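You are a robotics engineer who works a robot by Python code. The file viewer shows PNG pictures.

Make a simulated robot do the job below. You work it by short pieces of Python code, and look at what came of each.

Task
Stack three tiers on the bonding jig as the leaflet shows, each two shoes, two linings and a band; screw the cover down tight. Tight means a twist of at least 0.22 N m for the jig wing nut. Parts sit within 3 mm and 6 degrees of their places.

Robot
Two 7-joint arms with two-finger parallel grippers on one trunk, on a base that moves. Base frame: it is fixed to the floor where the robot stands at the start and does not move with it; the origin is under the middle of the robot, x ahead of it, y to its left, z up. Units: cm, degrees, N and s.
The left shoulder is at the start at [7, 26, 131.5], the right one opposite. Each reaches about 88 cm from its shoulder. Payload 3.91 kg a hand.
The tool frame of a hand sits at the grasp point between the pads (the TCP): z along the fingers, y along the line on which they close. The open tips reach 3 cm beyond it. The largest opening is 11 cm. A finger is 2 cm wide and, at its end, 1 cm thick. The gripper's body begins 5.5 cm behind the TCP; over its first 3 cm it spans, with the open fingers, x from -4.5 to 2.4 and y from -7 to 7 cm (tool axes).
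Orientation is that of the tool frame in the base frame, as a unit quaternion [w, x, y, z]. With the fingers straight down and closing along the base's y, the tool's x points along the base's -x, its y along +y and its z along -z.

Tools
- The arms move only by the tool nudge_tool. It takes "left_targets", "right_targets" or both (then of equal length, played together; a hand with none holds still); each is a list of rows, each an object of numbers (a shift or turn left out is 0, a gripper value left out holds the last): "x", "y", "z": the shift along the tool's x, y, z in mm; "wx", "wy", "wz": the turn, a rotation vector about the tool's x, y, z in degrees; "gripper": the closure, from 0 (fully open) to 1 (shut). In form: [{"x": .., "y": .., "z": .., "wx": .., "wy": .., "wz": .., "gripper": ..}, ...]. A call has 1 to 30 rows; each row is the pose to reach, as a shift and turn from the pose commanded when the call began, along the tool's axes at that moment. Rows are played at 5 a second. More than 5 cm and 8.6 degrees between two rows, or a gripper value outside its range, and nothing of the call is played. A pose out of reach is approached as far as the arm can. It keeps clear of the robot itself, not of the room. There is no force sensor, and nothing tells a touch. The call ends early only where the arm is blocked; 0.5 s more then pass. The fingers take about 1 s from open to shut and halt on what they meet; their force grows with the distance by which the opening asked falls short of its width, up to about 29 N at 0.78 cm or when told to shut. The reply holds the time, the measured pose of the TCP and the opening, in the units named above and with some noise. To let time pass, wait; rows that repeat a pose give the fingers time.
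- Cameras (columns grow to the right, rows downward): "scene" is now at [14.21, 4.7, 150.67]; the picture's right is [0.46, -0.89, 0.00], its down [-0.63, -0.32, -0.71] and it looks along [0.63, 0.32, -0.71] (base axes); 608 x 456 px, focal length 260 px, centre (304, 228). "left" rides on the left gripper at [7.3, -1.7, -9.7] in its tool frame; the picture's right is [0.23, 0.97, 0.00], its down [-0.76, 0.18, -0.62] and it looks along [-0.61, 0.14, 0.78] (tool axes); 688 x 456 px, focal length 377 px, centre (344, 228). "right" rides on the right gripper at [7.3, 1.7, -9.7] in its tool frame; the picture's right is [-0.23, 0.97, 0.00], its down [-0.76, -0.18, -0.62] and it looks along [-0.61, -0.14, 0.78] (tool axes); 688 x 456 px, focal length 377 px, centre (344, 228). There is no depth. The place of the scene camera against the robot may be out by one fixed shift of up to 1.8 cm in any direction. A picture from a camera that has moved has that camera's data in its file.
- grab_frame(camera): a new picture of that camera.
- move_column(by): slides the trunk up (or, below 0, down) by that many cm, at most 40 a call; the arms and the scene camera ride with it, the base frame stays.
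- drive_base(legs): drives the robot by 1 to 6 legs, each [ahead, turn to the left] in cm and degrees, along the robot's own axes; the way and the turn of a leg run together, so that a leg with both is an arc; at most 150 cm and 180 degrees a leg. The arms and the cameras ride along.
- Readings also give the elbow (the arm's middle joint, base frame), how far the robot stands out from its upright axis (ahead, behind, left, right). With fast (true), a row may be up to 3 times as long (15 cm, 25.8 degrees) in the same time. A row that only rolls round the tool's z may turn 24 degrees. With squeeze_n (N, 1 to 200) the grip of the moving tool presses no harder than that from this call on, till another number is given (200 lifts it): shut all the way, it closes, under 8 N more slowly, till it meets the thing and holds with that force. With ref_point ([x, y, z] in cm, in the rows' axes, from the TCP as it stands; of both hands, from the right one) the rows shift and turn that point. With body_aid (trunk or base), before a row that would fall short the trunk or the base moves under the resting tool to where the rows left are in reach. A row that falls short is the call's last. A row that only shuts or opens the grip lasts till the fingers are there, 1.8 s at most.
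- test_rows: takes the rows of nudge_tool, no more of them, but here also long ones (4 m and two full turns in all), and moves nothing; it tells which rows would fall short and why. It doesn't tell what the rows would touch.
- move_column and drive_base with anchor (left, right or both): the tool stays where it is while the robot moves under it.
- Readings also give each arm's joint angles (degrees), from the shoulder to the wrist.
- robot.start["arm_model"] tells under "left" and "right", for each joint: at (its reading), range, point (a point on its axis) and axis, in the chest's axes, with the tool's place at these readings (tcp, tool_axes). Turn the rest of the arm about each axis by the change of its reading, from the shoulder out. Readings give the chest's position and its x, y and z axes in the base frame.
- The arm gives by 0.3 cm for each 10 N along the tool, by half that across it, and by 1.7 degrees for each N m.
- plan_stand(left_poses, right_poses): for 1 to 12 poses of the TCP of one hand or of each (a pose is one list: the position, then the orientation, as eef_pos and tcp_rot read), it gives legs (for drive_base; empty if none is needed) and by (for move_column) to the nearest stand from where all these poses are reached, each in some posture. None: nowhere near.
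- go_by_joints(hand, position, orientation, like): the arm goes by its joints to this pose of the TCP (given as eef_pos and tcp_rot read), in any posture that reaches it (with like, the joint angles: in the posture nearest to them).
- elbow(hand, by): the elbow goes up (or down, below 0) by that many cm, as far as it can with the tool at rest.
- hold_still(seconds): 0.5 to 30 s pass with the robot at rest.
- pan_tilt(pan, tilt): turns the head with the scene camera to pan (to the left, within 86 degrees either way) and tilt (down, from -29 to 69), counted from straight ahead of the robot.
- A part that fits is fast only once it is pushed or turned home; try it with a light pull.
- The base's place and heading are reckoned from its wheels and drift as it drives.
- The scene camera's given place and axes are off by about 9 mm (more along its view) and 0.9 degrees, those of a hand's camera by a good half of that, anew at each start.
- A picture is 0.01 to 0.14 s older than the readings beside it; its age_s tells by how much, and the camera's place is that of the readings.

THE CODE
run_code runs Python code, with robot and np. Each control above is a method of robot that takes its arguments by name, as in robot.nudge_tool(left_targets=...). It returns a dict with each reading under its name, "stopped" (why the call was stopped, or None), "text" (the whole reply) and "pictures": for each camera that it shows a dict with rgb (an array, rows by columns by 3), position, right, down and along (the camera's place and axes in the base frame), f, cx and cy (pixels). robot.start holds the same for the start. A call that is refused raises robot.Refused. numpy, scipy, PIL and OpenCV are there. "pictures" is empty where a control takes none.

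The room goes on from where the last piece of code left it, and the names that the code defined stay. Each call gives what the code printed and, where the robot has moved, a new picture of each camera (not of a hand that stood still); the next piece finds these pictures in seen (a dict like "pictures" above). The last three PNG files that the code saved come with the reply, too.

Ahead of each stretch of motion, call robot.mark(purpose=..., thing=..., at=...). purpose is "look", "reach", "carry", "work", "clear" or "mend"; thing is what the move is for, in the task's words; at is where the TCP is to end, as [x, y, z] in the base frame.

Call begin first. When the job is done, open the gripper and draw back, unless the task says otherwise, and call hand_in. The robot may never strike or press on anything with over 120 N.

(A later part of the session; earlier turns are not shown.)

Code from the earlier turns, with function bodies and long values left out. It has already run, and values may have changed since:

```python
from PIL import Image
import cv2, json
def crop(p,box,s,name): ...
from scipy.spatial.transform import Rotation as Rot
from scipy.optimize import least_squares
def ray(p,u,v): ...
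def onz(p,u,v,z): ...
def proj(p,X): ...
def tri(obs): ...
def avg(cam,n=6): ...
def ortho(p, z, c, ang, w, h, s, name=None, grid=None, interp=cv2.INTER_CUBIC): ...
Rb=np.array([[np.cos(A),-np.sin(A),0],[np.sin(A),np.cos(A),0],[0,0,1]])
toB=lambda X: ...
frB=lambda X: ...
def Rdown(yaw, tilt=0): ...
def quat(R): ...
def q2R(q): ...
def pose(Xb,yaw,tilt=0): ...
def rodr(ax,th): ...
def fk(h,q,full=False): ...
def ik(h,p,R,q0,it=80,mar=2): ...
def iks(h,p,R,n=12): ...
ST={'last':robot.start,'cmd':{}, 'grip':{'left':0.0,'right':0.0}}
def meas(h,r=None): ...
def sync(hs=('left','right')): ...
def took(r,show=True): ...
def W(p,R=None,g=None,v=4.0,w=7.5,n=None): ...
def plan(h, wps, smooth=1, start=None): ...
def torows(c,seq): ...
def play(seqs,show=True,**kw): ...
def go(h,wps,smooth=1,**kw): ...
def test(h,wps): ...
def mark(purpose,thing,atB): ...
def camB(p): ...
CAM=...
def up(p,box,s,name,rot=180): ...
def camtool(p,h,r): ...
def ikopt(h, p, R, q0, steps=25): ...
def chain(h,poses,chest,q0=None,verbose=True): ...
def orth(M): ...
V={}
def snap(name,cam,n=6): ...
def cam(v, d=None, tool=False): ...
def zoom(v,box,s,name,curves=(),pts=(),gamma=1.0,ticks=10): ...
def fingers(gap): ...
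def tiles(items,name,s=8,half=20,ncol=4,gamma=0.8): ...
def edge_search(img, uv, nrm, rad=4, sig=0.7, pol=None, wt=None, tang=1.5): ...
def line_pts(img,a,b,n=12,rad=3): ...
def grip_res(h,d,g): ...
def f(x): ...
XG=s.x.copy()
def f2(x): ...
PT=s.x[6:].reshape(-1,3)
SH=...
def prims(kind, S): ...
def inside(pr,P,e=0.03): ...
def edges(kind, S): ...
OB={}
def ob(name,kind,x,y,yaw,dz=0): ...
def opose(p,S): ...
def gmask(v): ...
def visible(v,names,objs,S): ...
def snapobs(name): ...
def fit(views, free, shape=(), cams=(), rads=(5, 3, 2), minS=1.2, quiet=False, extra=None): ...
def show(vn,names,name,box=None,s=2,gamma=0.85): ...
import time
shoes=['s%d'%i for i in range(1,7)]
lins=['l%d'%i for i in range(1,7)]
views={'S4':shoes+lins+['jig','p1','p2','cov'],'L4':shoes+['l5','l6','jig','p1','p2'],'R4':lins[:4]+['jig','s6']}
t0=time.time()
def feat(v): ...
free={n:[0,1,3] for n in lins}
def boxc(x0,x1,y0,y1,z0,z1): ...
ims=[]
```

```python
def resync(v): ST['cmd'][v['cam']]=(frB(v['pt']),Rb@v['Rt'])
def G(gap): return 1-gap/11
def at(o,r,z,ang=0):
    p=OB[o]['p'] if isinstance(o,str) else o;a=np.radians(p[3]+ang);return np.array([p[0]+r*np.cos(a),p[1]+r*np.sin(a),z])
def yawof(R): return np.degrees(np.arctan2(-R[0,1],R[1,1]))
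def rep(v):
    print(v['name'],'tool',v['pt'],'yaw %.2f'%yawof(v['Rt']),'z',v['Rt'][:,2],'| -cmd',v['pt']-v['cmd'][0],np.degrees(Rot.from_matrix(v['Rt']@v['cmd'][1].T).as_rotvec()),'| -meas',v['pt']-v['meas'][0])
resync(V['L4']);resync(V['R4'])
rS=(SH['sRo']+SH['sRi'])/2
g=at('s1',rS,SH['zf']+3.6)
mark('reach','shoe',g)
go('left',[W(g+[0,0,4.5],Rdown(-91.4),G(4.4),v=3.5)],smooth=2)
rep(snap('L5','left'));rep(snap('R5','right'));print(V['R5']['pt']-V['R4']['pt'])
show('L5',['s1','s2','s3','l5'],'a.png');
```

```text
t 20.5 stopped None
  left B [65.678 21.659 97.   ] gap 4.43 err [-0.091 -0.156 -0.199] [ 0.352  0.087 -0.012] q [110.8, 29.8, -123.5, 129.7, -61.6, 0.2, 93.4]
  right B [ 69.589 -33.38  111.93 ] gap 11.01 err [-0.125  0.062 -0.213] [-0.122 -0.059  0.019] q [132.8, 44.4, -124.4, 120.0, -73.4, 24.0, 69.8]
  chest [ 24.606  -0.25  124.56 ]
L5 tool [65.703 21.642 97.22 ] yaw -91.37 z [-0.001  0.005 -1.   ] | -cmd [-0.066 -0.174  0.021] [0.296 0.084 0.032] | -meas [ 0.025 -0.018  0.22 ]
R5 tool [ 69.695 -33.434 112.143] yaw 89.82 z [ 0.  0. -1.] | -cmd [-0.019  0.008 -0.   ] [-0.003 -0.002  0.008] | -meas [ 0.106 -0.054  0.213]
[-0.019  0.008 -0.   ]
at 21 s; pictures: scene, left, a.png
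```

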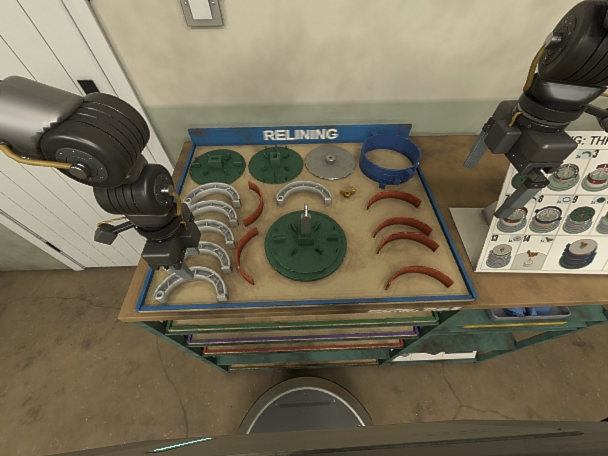

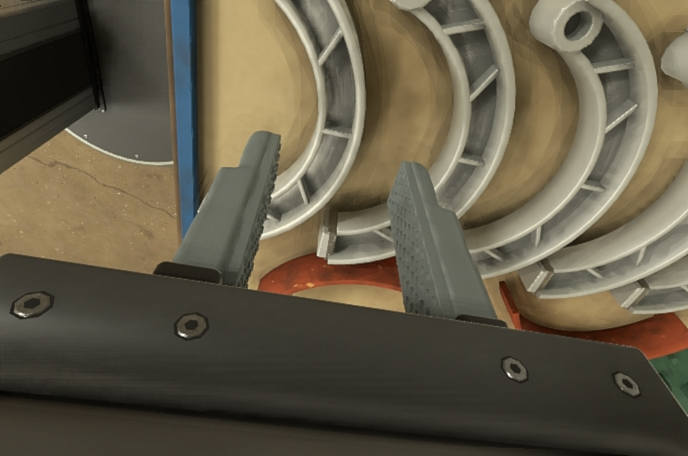

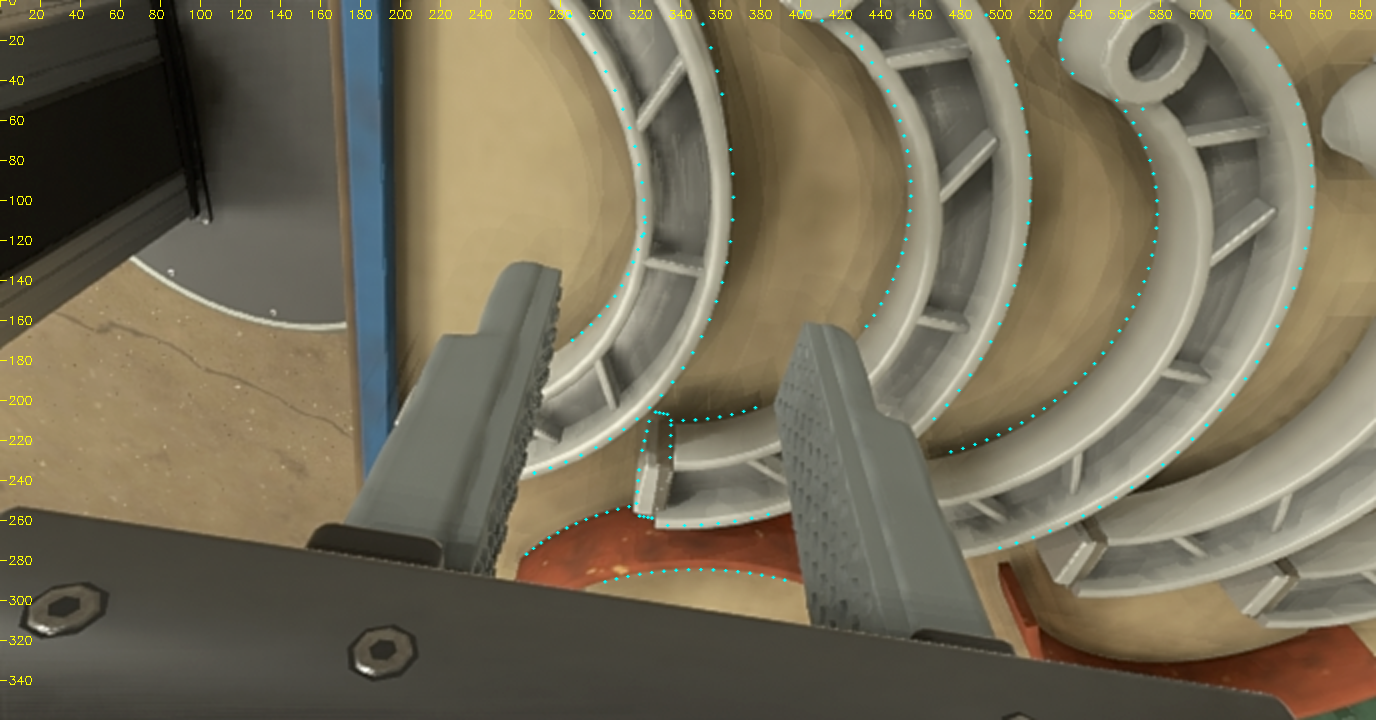

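```python
views['L5']=['s1','s2','s3','s4','l5']
fit(views,free,['zf','sRo','sRi','sH','eX','eY','eR','pX0','pY0','pY1','lRi','lRo','lH','lA','jR','jH','dR','cR','pR','pH'],['scene','left','right'],rads=(3,2))
rS=(SH['sRo']+SH['sRi'])/2
g=at('s1',rS,SH['zf']+3.6);print(g)
```

```text
S4/s1 n108 0.38  S4/s2 n103 0.23  S4/s3 n104 0.39  S4/s4 n99 0.41  S4/s5 n98 0.43  S4/s6 n111 0.44  S4/l1 n102 0.10  S4/l2 n104 0.11  S4/l3 n110 0.10  S4/l4 n104 0.10  S4/l5 n103 0.35  S4/l6 n101 0.21  S4/jig n188 0.13  S4/p1 n85 0.27  S4/p2 n98 0.15  S4/cov n95 0.15  L4/s1 n86 0.39  L4/s2 n109 0.29  L4/s3 n113 0.24  L4/s4 n112 0.21  L4/s5 n78 0.22  L4/s6 n28 0.64  L4/l5 n95 0.13  L4/l6 n82 0.16  L4/jig n87 0.23  L4/p1 n58 0.09  L4/p2 n39 0.16  R4/l1 n102 0.13  R4/l2 n104 0.14  R4/l3 n103 0.15  R4/l4 n89 0.15  R4/jig n88 0.13  R4/s6 n48 0.29  L5/s1 n53 0.27  L5/s2 n75 0.40  L5/s3 n74 0.30  L5/s4 n55 0.49  L5/l5 n28 1.77
  l1 [ 56.275 -25.491   0.     -1.05    0.      0.   ] sd [0.026 0.023 0.107]
  l2 [ 65.236 -25.659   0.     -0.963   0.      0.   ] sd [0.026 0.022 0.102]
  l3 [ 69.712 -25.74    0.     -1.012   0.      0.   ] sd [0.027 0.022 0.126]
  l4 [ 78.635 -25.909   0.     -1.145   0.      0.   ] sd [0.033 0.024 0.143]
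  l5 [69.413  5.704  0.    88.559  0.     0.   ] sd [0.019 0.023 0.244]
  l6 [ 85.385  16.019   0.    -91.06    0.      0.   ] sd [0.028 0.029 0.376]
  s1 [59.214 21.878  0.    -1.4    0.     0.   ] sd [0.012 0.015]
  s2 [65.599 21.682  0.    -1.4    0.     0.   ] sd [0.014 0.014]
  s3 [71.991 21.491  0.    -1.4    0.     0.   ] sd [0.016 0.014]
  s4 [78.367 21.32   0.    -1.4    0.     0.   ] sd [0.02  0.015]
  s5 [84.753 21.153  0.    -1.4    0.     0.   ] sd [0.024 0.021]
  s6 [84.112 -2.573  0.    -1.4    0.     0.   ] sd [0.036 0.03 ]
  jig [72.52  -2.354  0.    -1.4    0.     0.   ] sd [0.022 0.023]
  p1 [101.174  22.406   0.     -1.      0.      0.   ] sd [0.036 0.026]
  p2 [101.456   4.985   0.     89.      0.      0.   ] sd [0.039 0.033]
  cov [101.519 -11.577   0.      0.      0.      0.   ] sd [0.057 0.042]
  {'zf': (89.31, 0.02), 'sRo': (7.42, 0.01), 'sRi': (5.57, 0.01), 'sH': (2.38, 0.01), 'eX': (1.32, 0.04), 'eY': (6.25, 0.03), 'eR': (0.95, 0.03), 'pX0': (0.41, 0.02), 'pY0': (5.44, 0.02), 'pY1': (7.05, 0.01), 'lRi': (7.43, 0.01), 'lRo': (7.83, 0.01), 'lH': (2.56, 0.02), 'lA': (61.85, 0.11), 'jR': (9.76, 0.01), 'jH': (0.86, 0.05), 'dR': (8.25, 0.01), 'cR': (7.83, 0.03), 'pR': (8.29, 0.02), 'pH': (1.32, 0.03)}
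  scene [-0.763 -0.135  0.446 -0.05   0.592  0.548]
  left [-0.219  0.37   0.13  -0.093 -0.309  0.168]
  right [-0.702 -0.247  0.675 -0.318  0.042 -0.131]
[65.704 21.719 92.912]
at 21 s; pictures: none, as the robot has not moved
```

```python
resync(V['L5'])
go('left',[W(g,Rdown(-91.4),v=1.5),W(None,None,1.0,n=3)],smooth=1)
rep(snap('L6','left'))
show('L6',['s1','s2','s3','l5'],'a.png');
```

```text
t 22.8 stopped None
  left B [65.621 21.925 92.9  ] gap 2.26 err [-0.083  0.206 -0.012] [-0.413  0.01  -0.012] q [105.4, 29.7, -125.9, 126.9, -59.2, -5.2, 90.4]
  right B [ 69.598 -33.384 111.92 ] gap 11.01 err [-0.116  0.058 -0.223] [-0.122 -0.059  0.019] q [133.0, 44.4, -124.3, 119.9, -73.5, 24.3, 69.8]
  chest [ 24.63   -0.293 124.35 ]
L6 tool [65.762 21.844 92.853] yaw -91.42 z [-0.001 -0.006 -1.   ] | -cmd [ 0.058  0.125 -0.059] [-0.343  0.058 -0.024] | -meas [ 0.141 -0.081 -0.047]
at 23 s; pictures: scene, left, a.png
```

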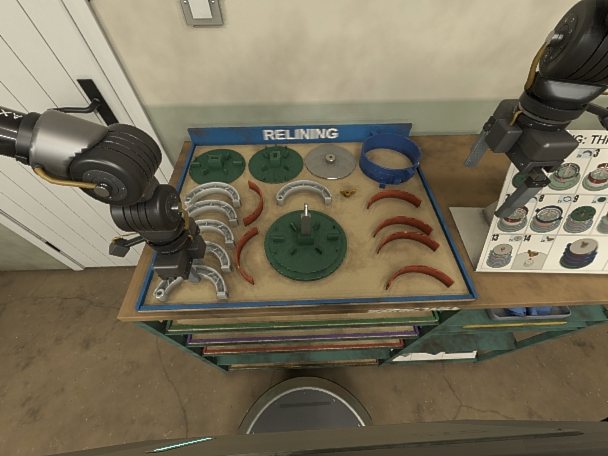

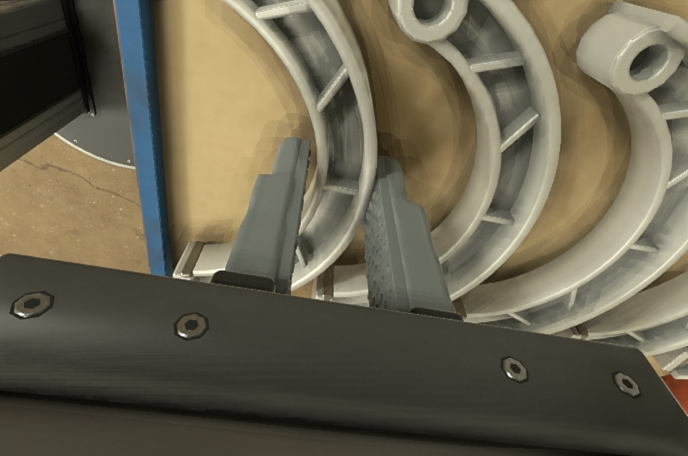

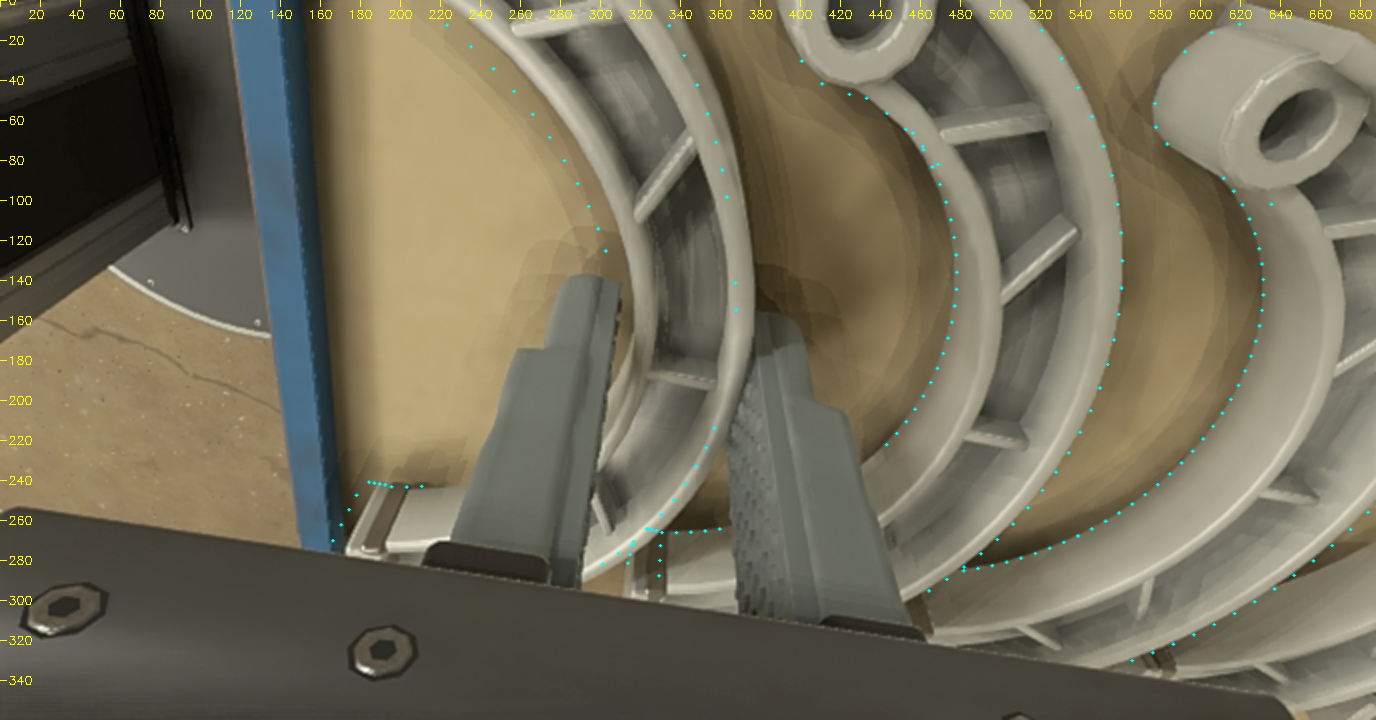

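```python
HELD={}
def inhand(vn,nm):
    v=V[vn];t,R=opose(OB[nm]['p'],SH);HELD[nm]=(v['Rt'].T@(t-v['pt']),v['Rt'].T@R);print('in hand',nm,HELD[nm][0]);return HELD[nm]
def setfromtool(nm,pt,Rt):
    t=pt+Rt@HELD[nm][0];R=Rt@HELD[nm][1];ax=np.cross([0,0,1],R[:,2]);sn=np.linalg.norm(ax);rv=ax/(sn+1e-12)*np.arcsin(sn)
    Rz=Rot.from_rotvec(rv).as_matrix().T@R
    OB[nm]['p']=np.array([t[0],t[1],t[2]-SH['zf'],np.degrees(np.arctan2(Rz[1,0],Rz[0,0])),*np.degrees(rv[:2])])
def toolfor(nm,x,y,z,yaw,level=True):
    R=Rot.from_euler('z',yaw,degrees=True).as_matrix();Rt=R@HELD[nm][1].T
    return np.array([x,y,z])-Rt@HELD[nm][0],Rt
P0={n:OB[n]['p'].copy() for n in OB}
OB['s1']['p'][0]+=0.22
fit({'L6':['s1','s2','s3','s4']},{'s1':[0,1,3]},rads=(5,3,2))
show('L6',['s1','s2','s3'],'a.png')
inhand('L6','s1');resync(V['L6'])
J=OB['jig']['p'];zp=SH['zf']+SH['pH']
pt,Rt=toolfor('s1',J[0]+0.15,J[1],zp+2.3,J[3]);print(pt,yawof(Rt))
mark('carry','shoe',pt-[0,0,2.3])
g=V['L6']['pt']
go('left',[W(g+[0.3,0,4.2],None,v=2.0),W([81.3,9,98],Rt,v=3.5),W([81,0,97.6],None,v=3),W(pt,Rt,v=1.5),W(None,n=1)],smooth=2)
rep(snap('L7','left'));setfromtool('s1',V['L7']['pt'],V['L7']['Rt']);print(OB['s1']['p'])
show('L7',['s1','jig'],'b.png');
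```

```text
L6/s1 n45 0.51  L6/s2 n61 1.18  L6/s3 n56 0.62  L6/s4 n11 0.43
  s1 [59.51  21.979  0.    -0.951  0.     0.   ] sd [0.008 0.011 0.166]
in hand s1 [ 0.002 -6.251  3.546]
[78.921 -2.539 96.473] -91.87304775883034
t 26.3 stopped None
  left B [78.832 -2.566 96.41 ] gap 2.26 err [-0.089 -0.027 -0.063] [ 0.209 -0.279  0.049] q [103.4, -8.0, -118.9, 76.1, -62.7, 19.8, 84.0]
  right B [ 69.609 -33.411 111.91 ] gap 11.01 err [-0.106  0.031 -0.233] [-0.122 -0.059  0.019] q [132.8, 44.4, -124.4, 119.9, -73.4, 24.1, 69.8]
  chest [ 24.638  -0.374 124.52 ]
L7 tool [78.671 -2.599 96.348] yaw -92.00 z [ 0.002 -0.003 -1.   ] | -cmd [-0.25  -0.061 -0.125] [ 0.146 -0.172 -0.123] | -meas [-0.161 -0.034 -0.062]
[72.431 -2.392  3.477 -1.523  0.146 -0.172]
at 26 s; pictures: scene, left, a.png, b.png
```

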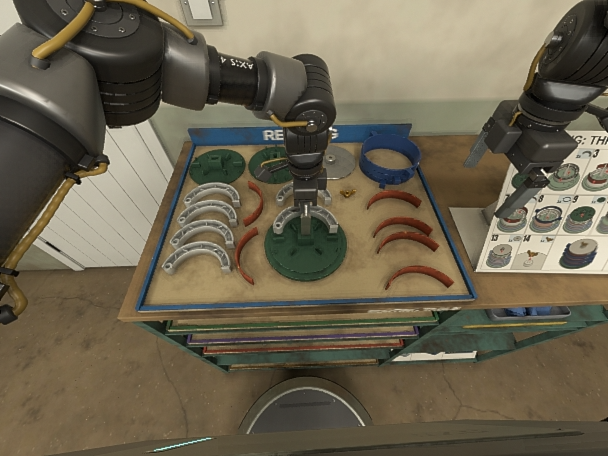

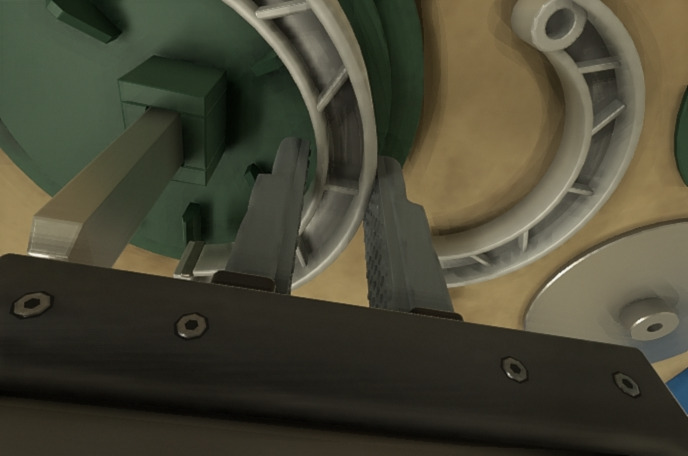

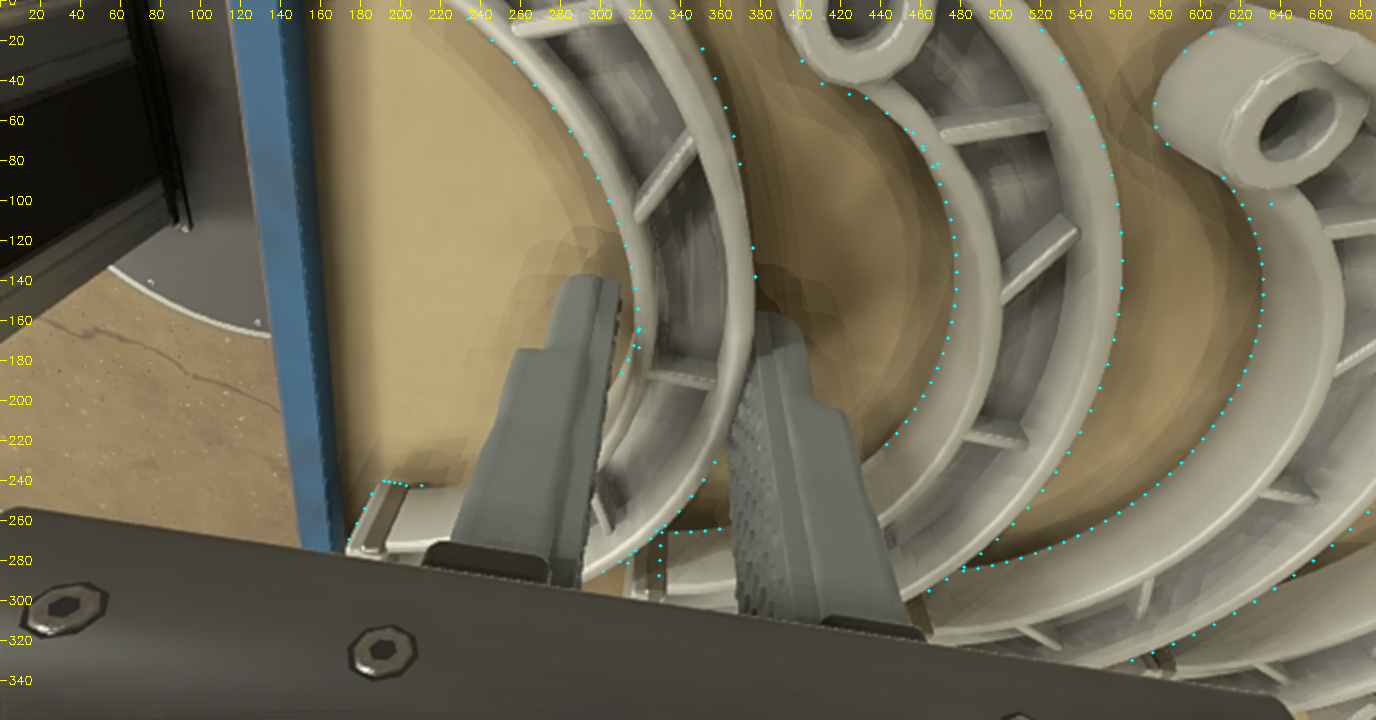

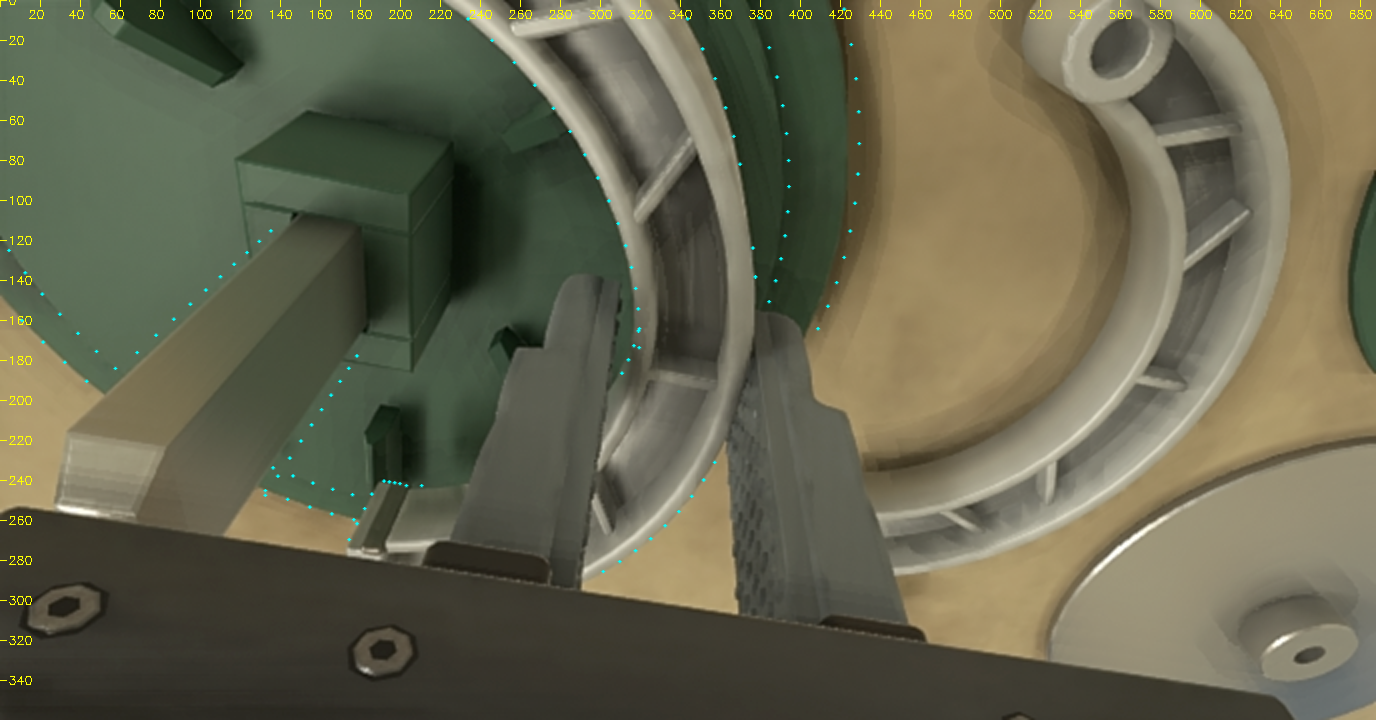

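```python
zoom(V['L7'],(0,0,300,290),4.5,'a.png',gamma=0.6);zoom(V['L7'],(160,140,280,290),8,'b.png',gamma=0.55);zoom(V['L7'],(240,0,450,190),6,'c.png',gamma=0.55);
```

```text
at 26 s; pictures: a.png, b.png, c.png
```

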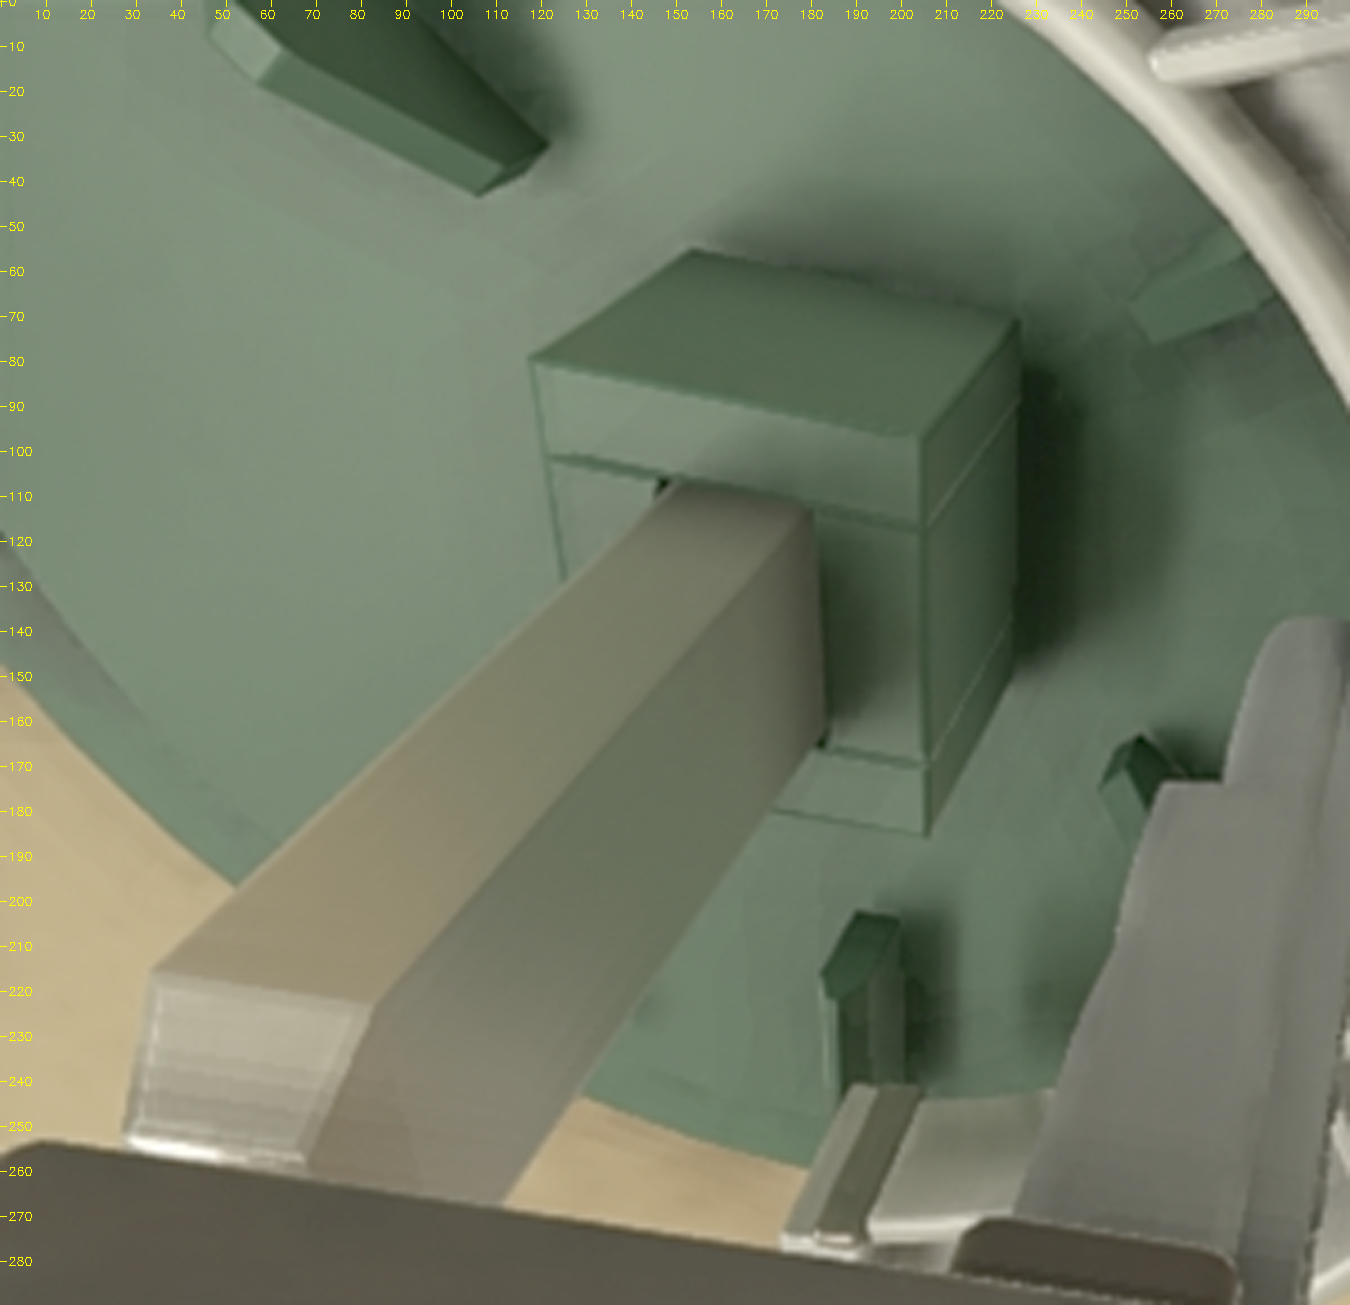

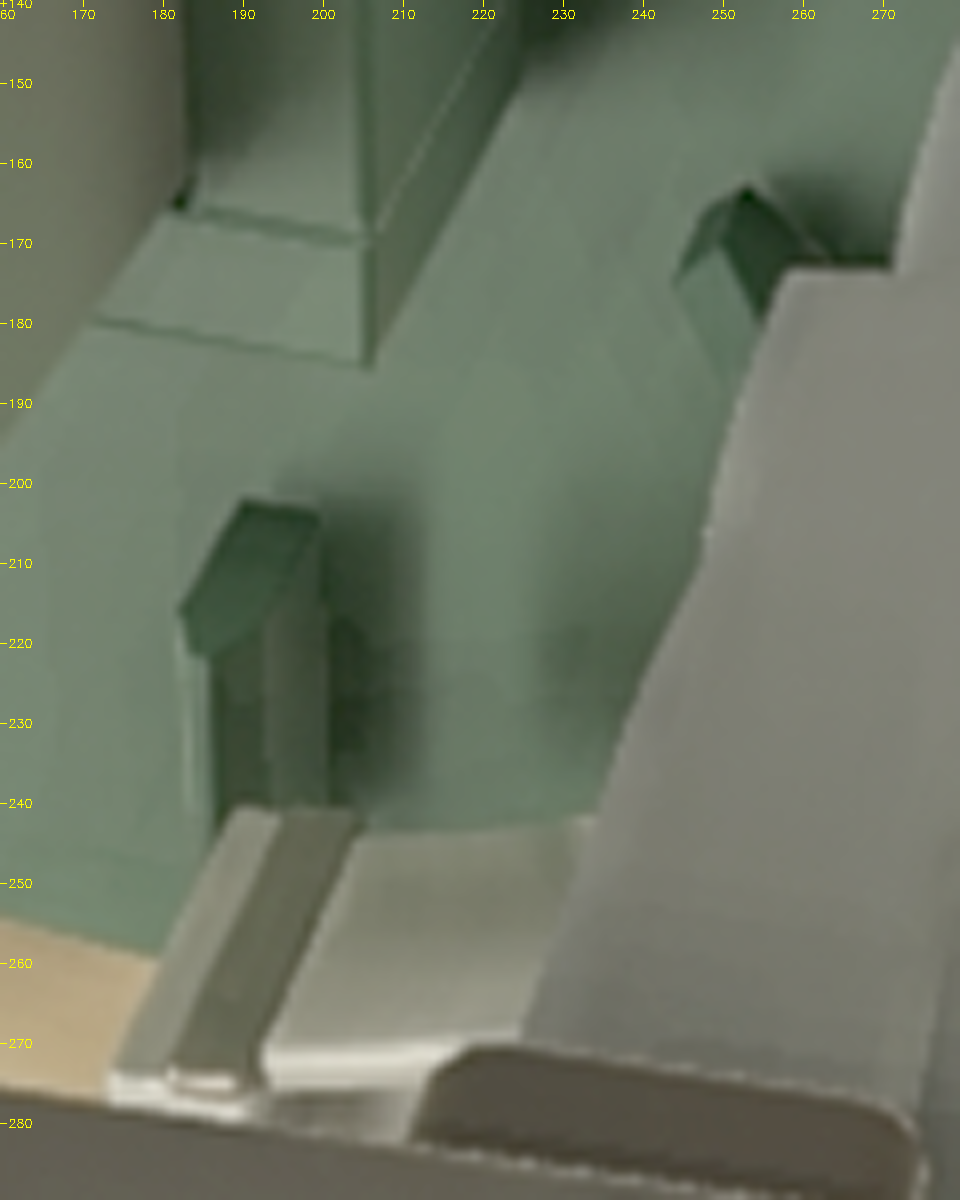

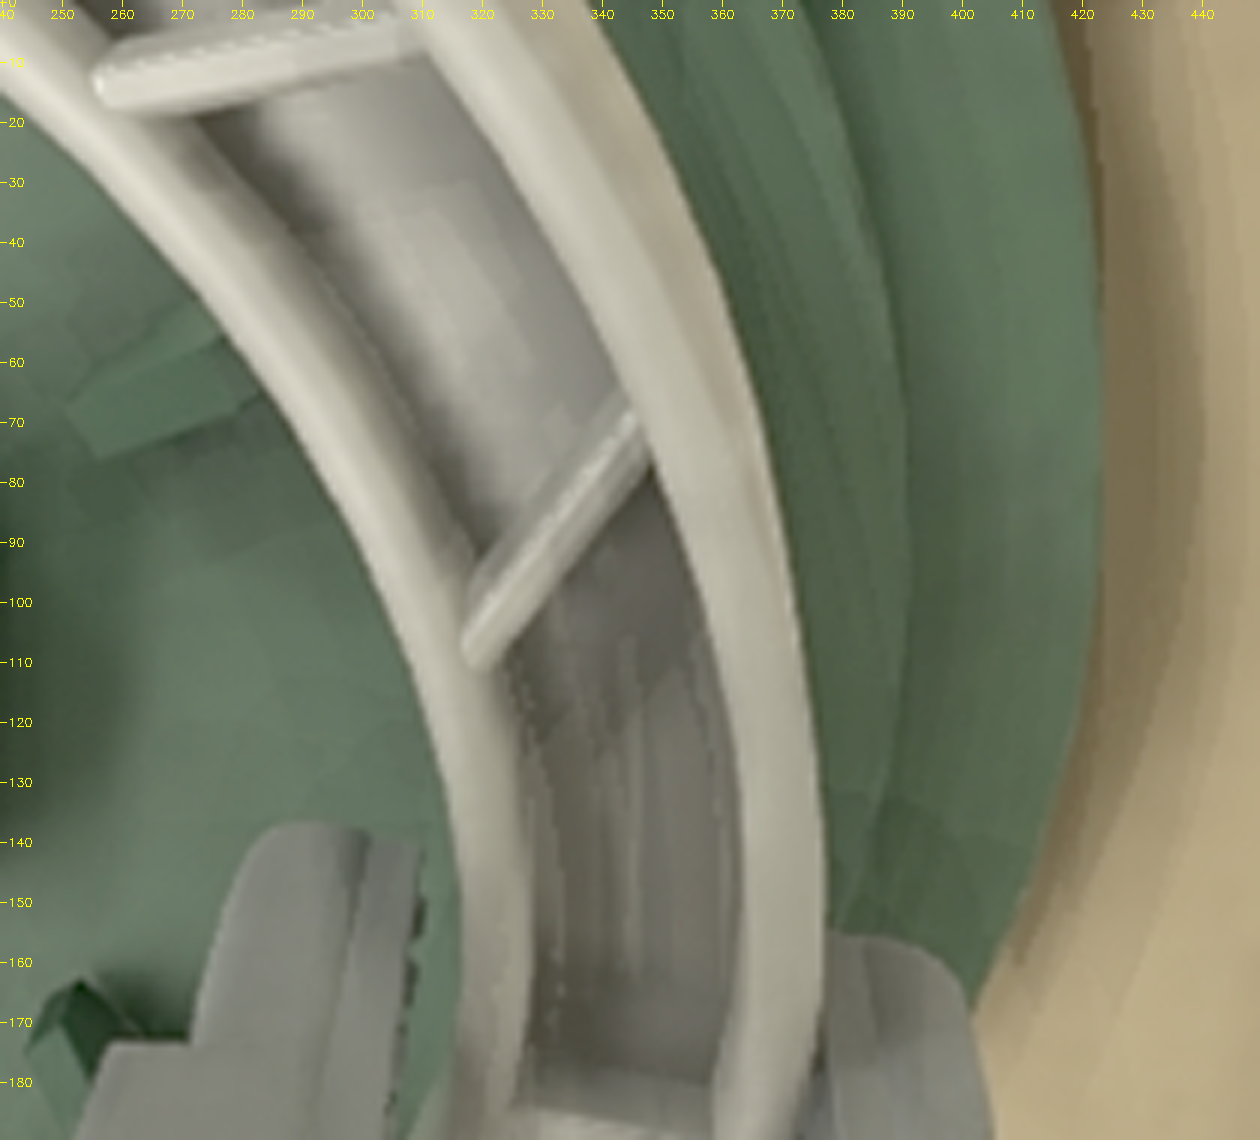

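```python
SH.update(hX=1.35,hY=1.85,hH=2.5,oX=0.5,oY=1.05,oH=9.6,kW=0.25,kR=4.9,kH=1.3,kS=0.8)
def jigpts(S):
    z0=S['pH'];z1=z0+S['hH']
    return [((-S['hX'],S['hY'],z1),(117.3,79.5)),((S['hX'],S['hY'],z1),(204.5,96.7)),((S['hX'],-S['hY'],z1),(206,185.5)),
     ((-S['hX'],S['hY'],z0),(153.5,55.2)),((S['hX'],S['hY'],z0),(226.5,70.5)),((S['hX'],-S['hY'],z0),(225,150)),
     ((S['oX'],S['oY'],z1),(180.3,113)),((-S['oX'],S['oY'],z1),(149.5,106.5)),((S['oX'],-S['oY'],z1),(183,163)),
     ((-S['oX'],S['oY'],S['oH']),(34,215.5)),((S['oX'],S['oY'],S['oH']),(83,223.3)),
     ((-S['kW'],-S['kR'],z0),(190,202)),((S['kW'],-S['kR'],z0),(199.5,204)),((0,-S['kR'],z0+S['kH']),(185,221.5)),((-S['kW'],-S['kR'],z0+S['kS']),(182,216))]
def ex(S,P,D):
    t,R=opose(P['jig'],S);c=cam(V['L7'],D.get('left'));jp=jigpts(S)
    return ((proj(c,np.array([a for a,b in jp])@R.T+t)-[b for a,b in jp])/0.5).ravel()
OB['jig']['p'][0]-=0.2
fit({'L7':['jig']},{'jig':[0,1,2,3]},['hX','hY','hH','oX','oY','oH','kW','kR','kH','kS'],rads=(4,3,2),extra=ex)
print((ex(SH,{'jig':OB['jig']['p']},{})*0.5).round(1))
fit({'L7':['s6','cov']},{'s6':[0,1,2],'cov':[0,1]},rads=(6,4,2));print(P0['s6'],P0['cov'])
show('L7',['s1','jig','s6','cov'],'b.png');
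```

```text
L7/jig n56 0.24
  jig [72.381 -2.488 -0.201 -1.3    0.     0.   ] sd [0.006 0.009 0.013 0.153]
  {'hX': (1.39, 0.01), 'hY': (1.77, 0.02), 'hH': (2.83, 0.03), 'oX': (0.51, 0.01), 'oY': (0.99, 0.01), 'oH': (10.31, 0.02), 'kW': (0.24, 0.02), 'kR': (5.03, 0.03), 'kH': (1.5, 0.05), 'kS': (1.15, 0.05)}
[ 0.1 -0.7  0.2 -0.1  0.1 -1.2 -1.6  0.2 -1.1  0.6 -1.   0.7 -1.3  0.3 -1.3  0.8 -1.  -0.1 -1.7 -0.2 -0.1 -0.1 -0.1  0.2  0.1 -0.2 -0.2 -0.1  0.1  0.1]
L7/s6 n66 0.27  L7/cov n25 0.19
  s6 [84.001 -2.902 -0.231 -1.4    0.     0.   ] sd [0.037 0.035 0.044]
  cov [101.477 -11.802   0.      0.      0.      0.   ] sd [0.017 0.024]
[84.112 -2.573  0.    -1.4    0.     0.   ] [101.519 -11.577   0.      0.      0.      0.   ]
at 26 s; pictures: b.png
```

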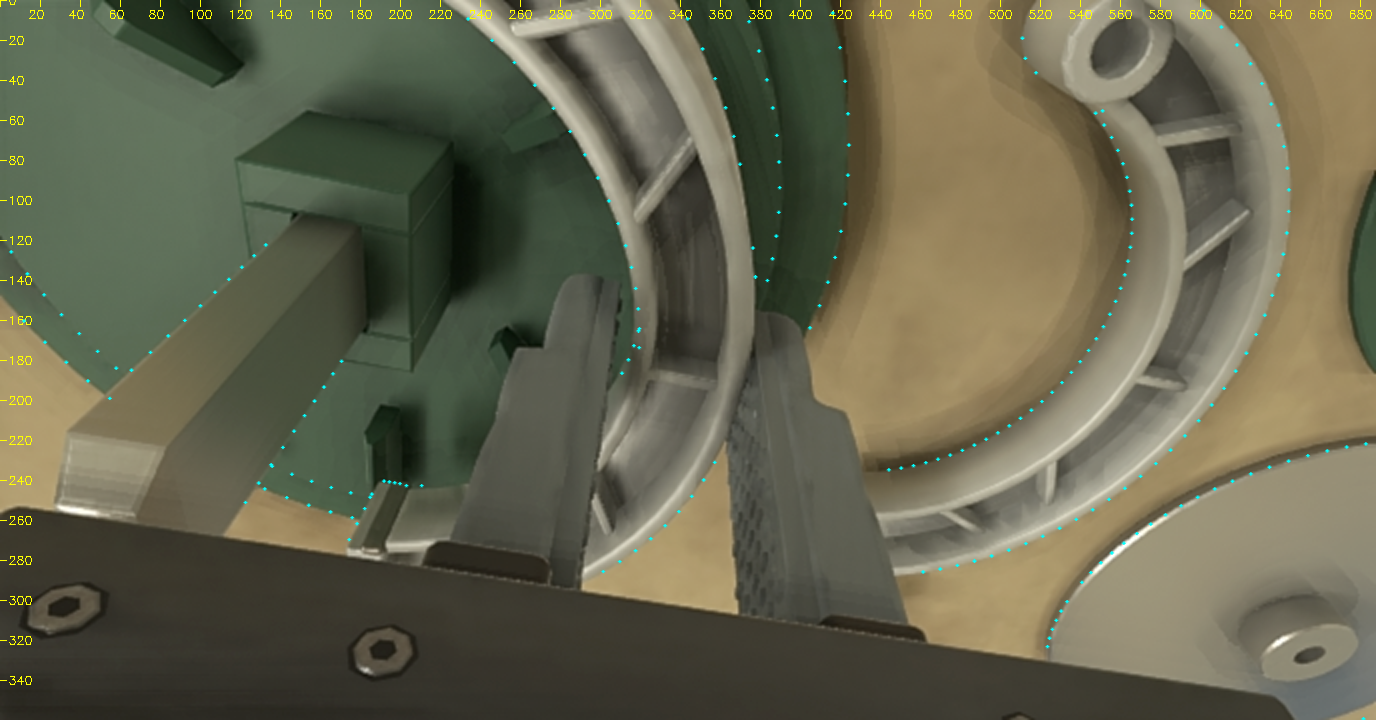

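```python
OB['s1h']=dict(kind='shoe',p=np.array([59.51,21.98,0,-0.95,0,0]));OB['s1o']=dict(kind='shoe',p=P0['s1'].copy())
for n in ('jig','s6','cov'): OB[n]['p'][2]=0
base=[n for n in OB if n not in ('s1','s1h','s1o')]
for vn in ('S4','L4','R4','L5'):
    views[vn]=[('s1o' if n=='s1' else n) for n in views[vn]];V[vn]['has']=base+['s1o']
views['L6']=['s1h','s2','s3','s4'];V['L6']['has']=base+['s1h']
views['L7']=['jig','s6','cov'];V['L7']['has']=base+['s1']
free.pop('s1');free['s1o']=[0,1];free['s1h']=[0,1,3];free['jig']=[0,1,3]
SH['zf']=89.2
fit(views,free,['zf','sRo','sRi','sH','eX','eY','eR','pX0','pY0','pY1','lRi','lRo','lH','lA','jR','jH','dR','cR','pR','pH','hX','hY','hH','oX','oY','oH','kR','kH','kS'],['scene','left','right'],rads=(4,2.5,2),extra=ex)
print((ex(SH,{'jig':OB['jig']['p']},{})*0.5).round(1))
print(np.array(grip_res('left',CAM['left']['d'],XG[12:]))[:16].round(1))
```

```text
S4/s1o n109 0.40  S4/s2 n103 0.19  S4/s3 n104 0.34  S4/s4 n99 0.41  S4/s5 n99 0.37  S4/s6 n114 0.62  S4/l1 n102 0.11  S4/l2 n104 0.15  S4/l3 n110 0.08  S4/l4 n104 0.12  S4/l5 n103 0.37  S4/l6 n101 0.21  S4/jig n189 0.19  S4/p1 n85 0.38  S4/p2 n98 0.19  S4/cov n95 0.31  L4/s1o n86 0.40  L4/s2 n109 0.34  L4/s3 n113 0.42  L4/s4 n113 0.21  L4/s5 n77 0.18  L4/s6 n28 1.24  L4/l5 n95 0.11  L4/l6 n82 0.17  L4/jig n87 0.20  L4/p1 n57 0.11  L4/p2 n39 0.18  R4/l1 n102 0.16  R4/l2 n103 0.15  R4/l3 n103 0.18  R4/l4 n89 0.17  R4/jig n88 0.14  R4/s6 n49 0.57  L5/s1o n53 0.44  L5/s2 n76 0.59  L5/s3 n75 0.36  L5/s4 n57 0.47  L5/l5 n28 1.53  L6/s1h n45 0.57  L6/s2 n59 0.37  L6/s3 n57 0.23  L6/s4 n12 0.22  L7/jig n57 0.24  L7/s6 n78 0.31  L7/cov n25 0.16
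  l1 [ 56.187 -25.506   0.     -1.139   0.      0.   ] sd [0.024 0.022 0.107]
  l2 [ 65.151 -25.696   0.     -1.003   0.      0.   ] sd [0.024 0.019 0.104]
  l3 [ 69.62  -25.788   0.     -1.075   0.      0.   ] sd [0.024 0.018 0.123]
  l4 [ 78.519 -25.97    0.     -1.22    0.      0.   ] sd [0.029 0.018 0.136]
  l5 [69.363  5.666  0.    88.463  0.     0.   ] sd [0.015 0.022 0.28 ]
  l6 [ 85.373  15.934   0.    -91.187   0.      0.   ] sd [0.024 0.024 0.381]
  s2 [65.594 21.652  0.    -1.4    0.     0.   ] sd [0.012 0.011]
  s3 [72.02 21.46  0.   -1.4   0.    0.  ] sd [0.015 0.011]
  s4 [78.388 21.265  0.    -1.4    0.     0.   ] sd [0.017 0.013]
  s5 [84.77 21.09  0.   -1.4   0.    0.  ] sd [0.019 0.018]
  s6 [83.835 -2.809  0.    -1.4    0.     0.   ] sd [0.015 0.012]
  jig [72.449 -2.401  0.    -1.685  0.     0.   ] sd [0.008 0.011 0.161]
  p1 [101.175  22.317   0.     -1.      0.      0.   ] sd [0.028 0.022]
  p2 [101.43    4.876   0.     89.      0.      0.   ] sd [0.028 0.029]
  cov [101.453 -11.804   0.      0.      0.      0.   ] sd [0.034 0.028]
  s1o [59.218 21.873  0.    -1.4    0.     0.   ] sd [0.012 0.014]
  s1h [59.534 21.977  0.    -1.202  0.     0.   ] sd [0.014 0.017 0.215]
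  {'zf': (89.29, 0.01), 'sRo': (7.42, 0.01), 'sRi': (5.55, 0.01), 'sH': (2.35, 0.01), 'eX': (1.29, 0.02), 'eY': (6.27, 0.01), 'eR': (0.93, 0.01), 'pX0': (0.39, 0.01), 'pY0': (5.44, 0.02), 'pY1': (7.05, 0.02), 'lRi': (7.42, 0.01), 'lRo': (7.83, 0.01), 'lH': (2.55, 0.02), 'lA': (61.86, 0.11), 'jR': (9.75, 0.01), 'jH': (0.8, 0.02), 'dR': (8.26, 0.01), 'cR': (7.78, 0.03), 'pR': (8.27, 0.01), 'pH': (1.27, 0.01), 'hX': (1.36, 0.02), 'hY': (1.75, 0.01), 'hH': (2.82, 0.03), 'oX': (0.5, 0.01), 'oY': (1.0, 0.01), 'oH': (10.21, 0.02), 'kR': (5.01, 0.03), 'kH': (1.49, 0.04), 'kS': (1.14, 0.04)}
  scene [-0.826 -0.075  0.452 -0.047  0.704  0.647]
  left [-0.202  0.398  0.127 -0.133 -0.419  0.24 ]
  right [-0.712 -0.27   0.679 -0.192  0.178  0.005]
[ 1.5 -0.7  0.4  0.  -0.1 -1.5 -0.3  0.  -0.9  0.6 -1.1  0.3 -0.9 -0.2 -0.5  0.2 -0.8  0.1 -1.3 -0.3 -0.2 -0.2 -0.2  0.2  0.1 -0.2 -0.1 -0.1  0.1  0.1]
[ 0.2 -0.9  0.6 -3.   0.3 -1.7  0.6 -2.1 -1.   1.3 -6.1  0.3 -9.  -0.4 -7.6 -0.4]
at 26 s; pictures: none, as the robot has not moved
```

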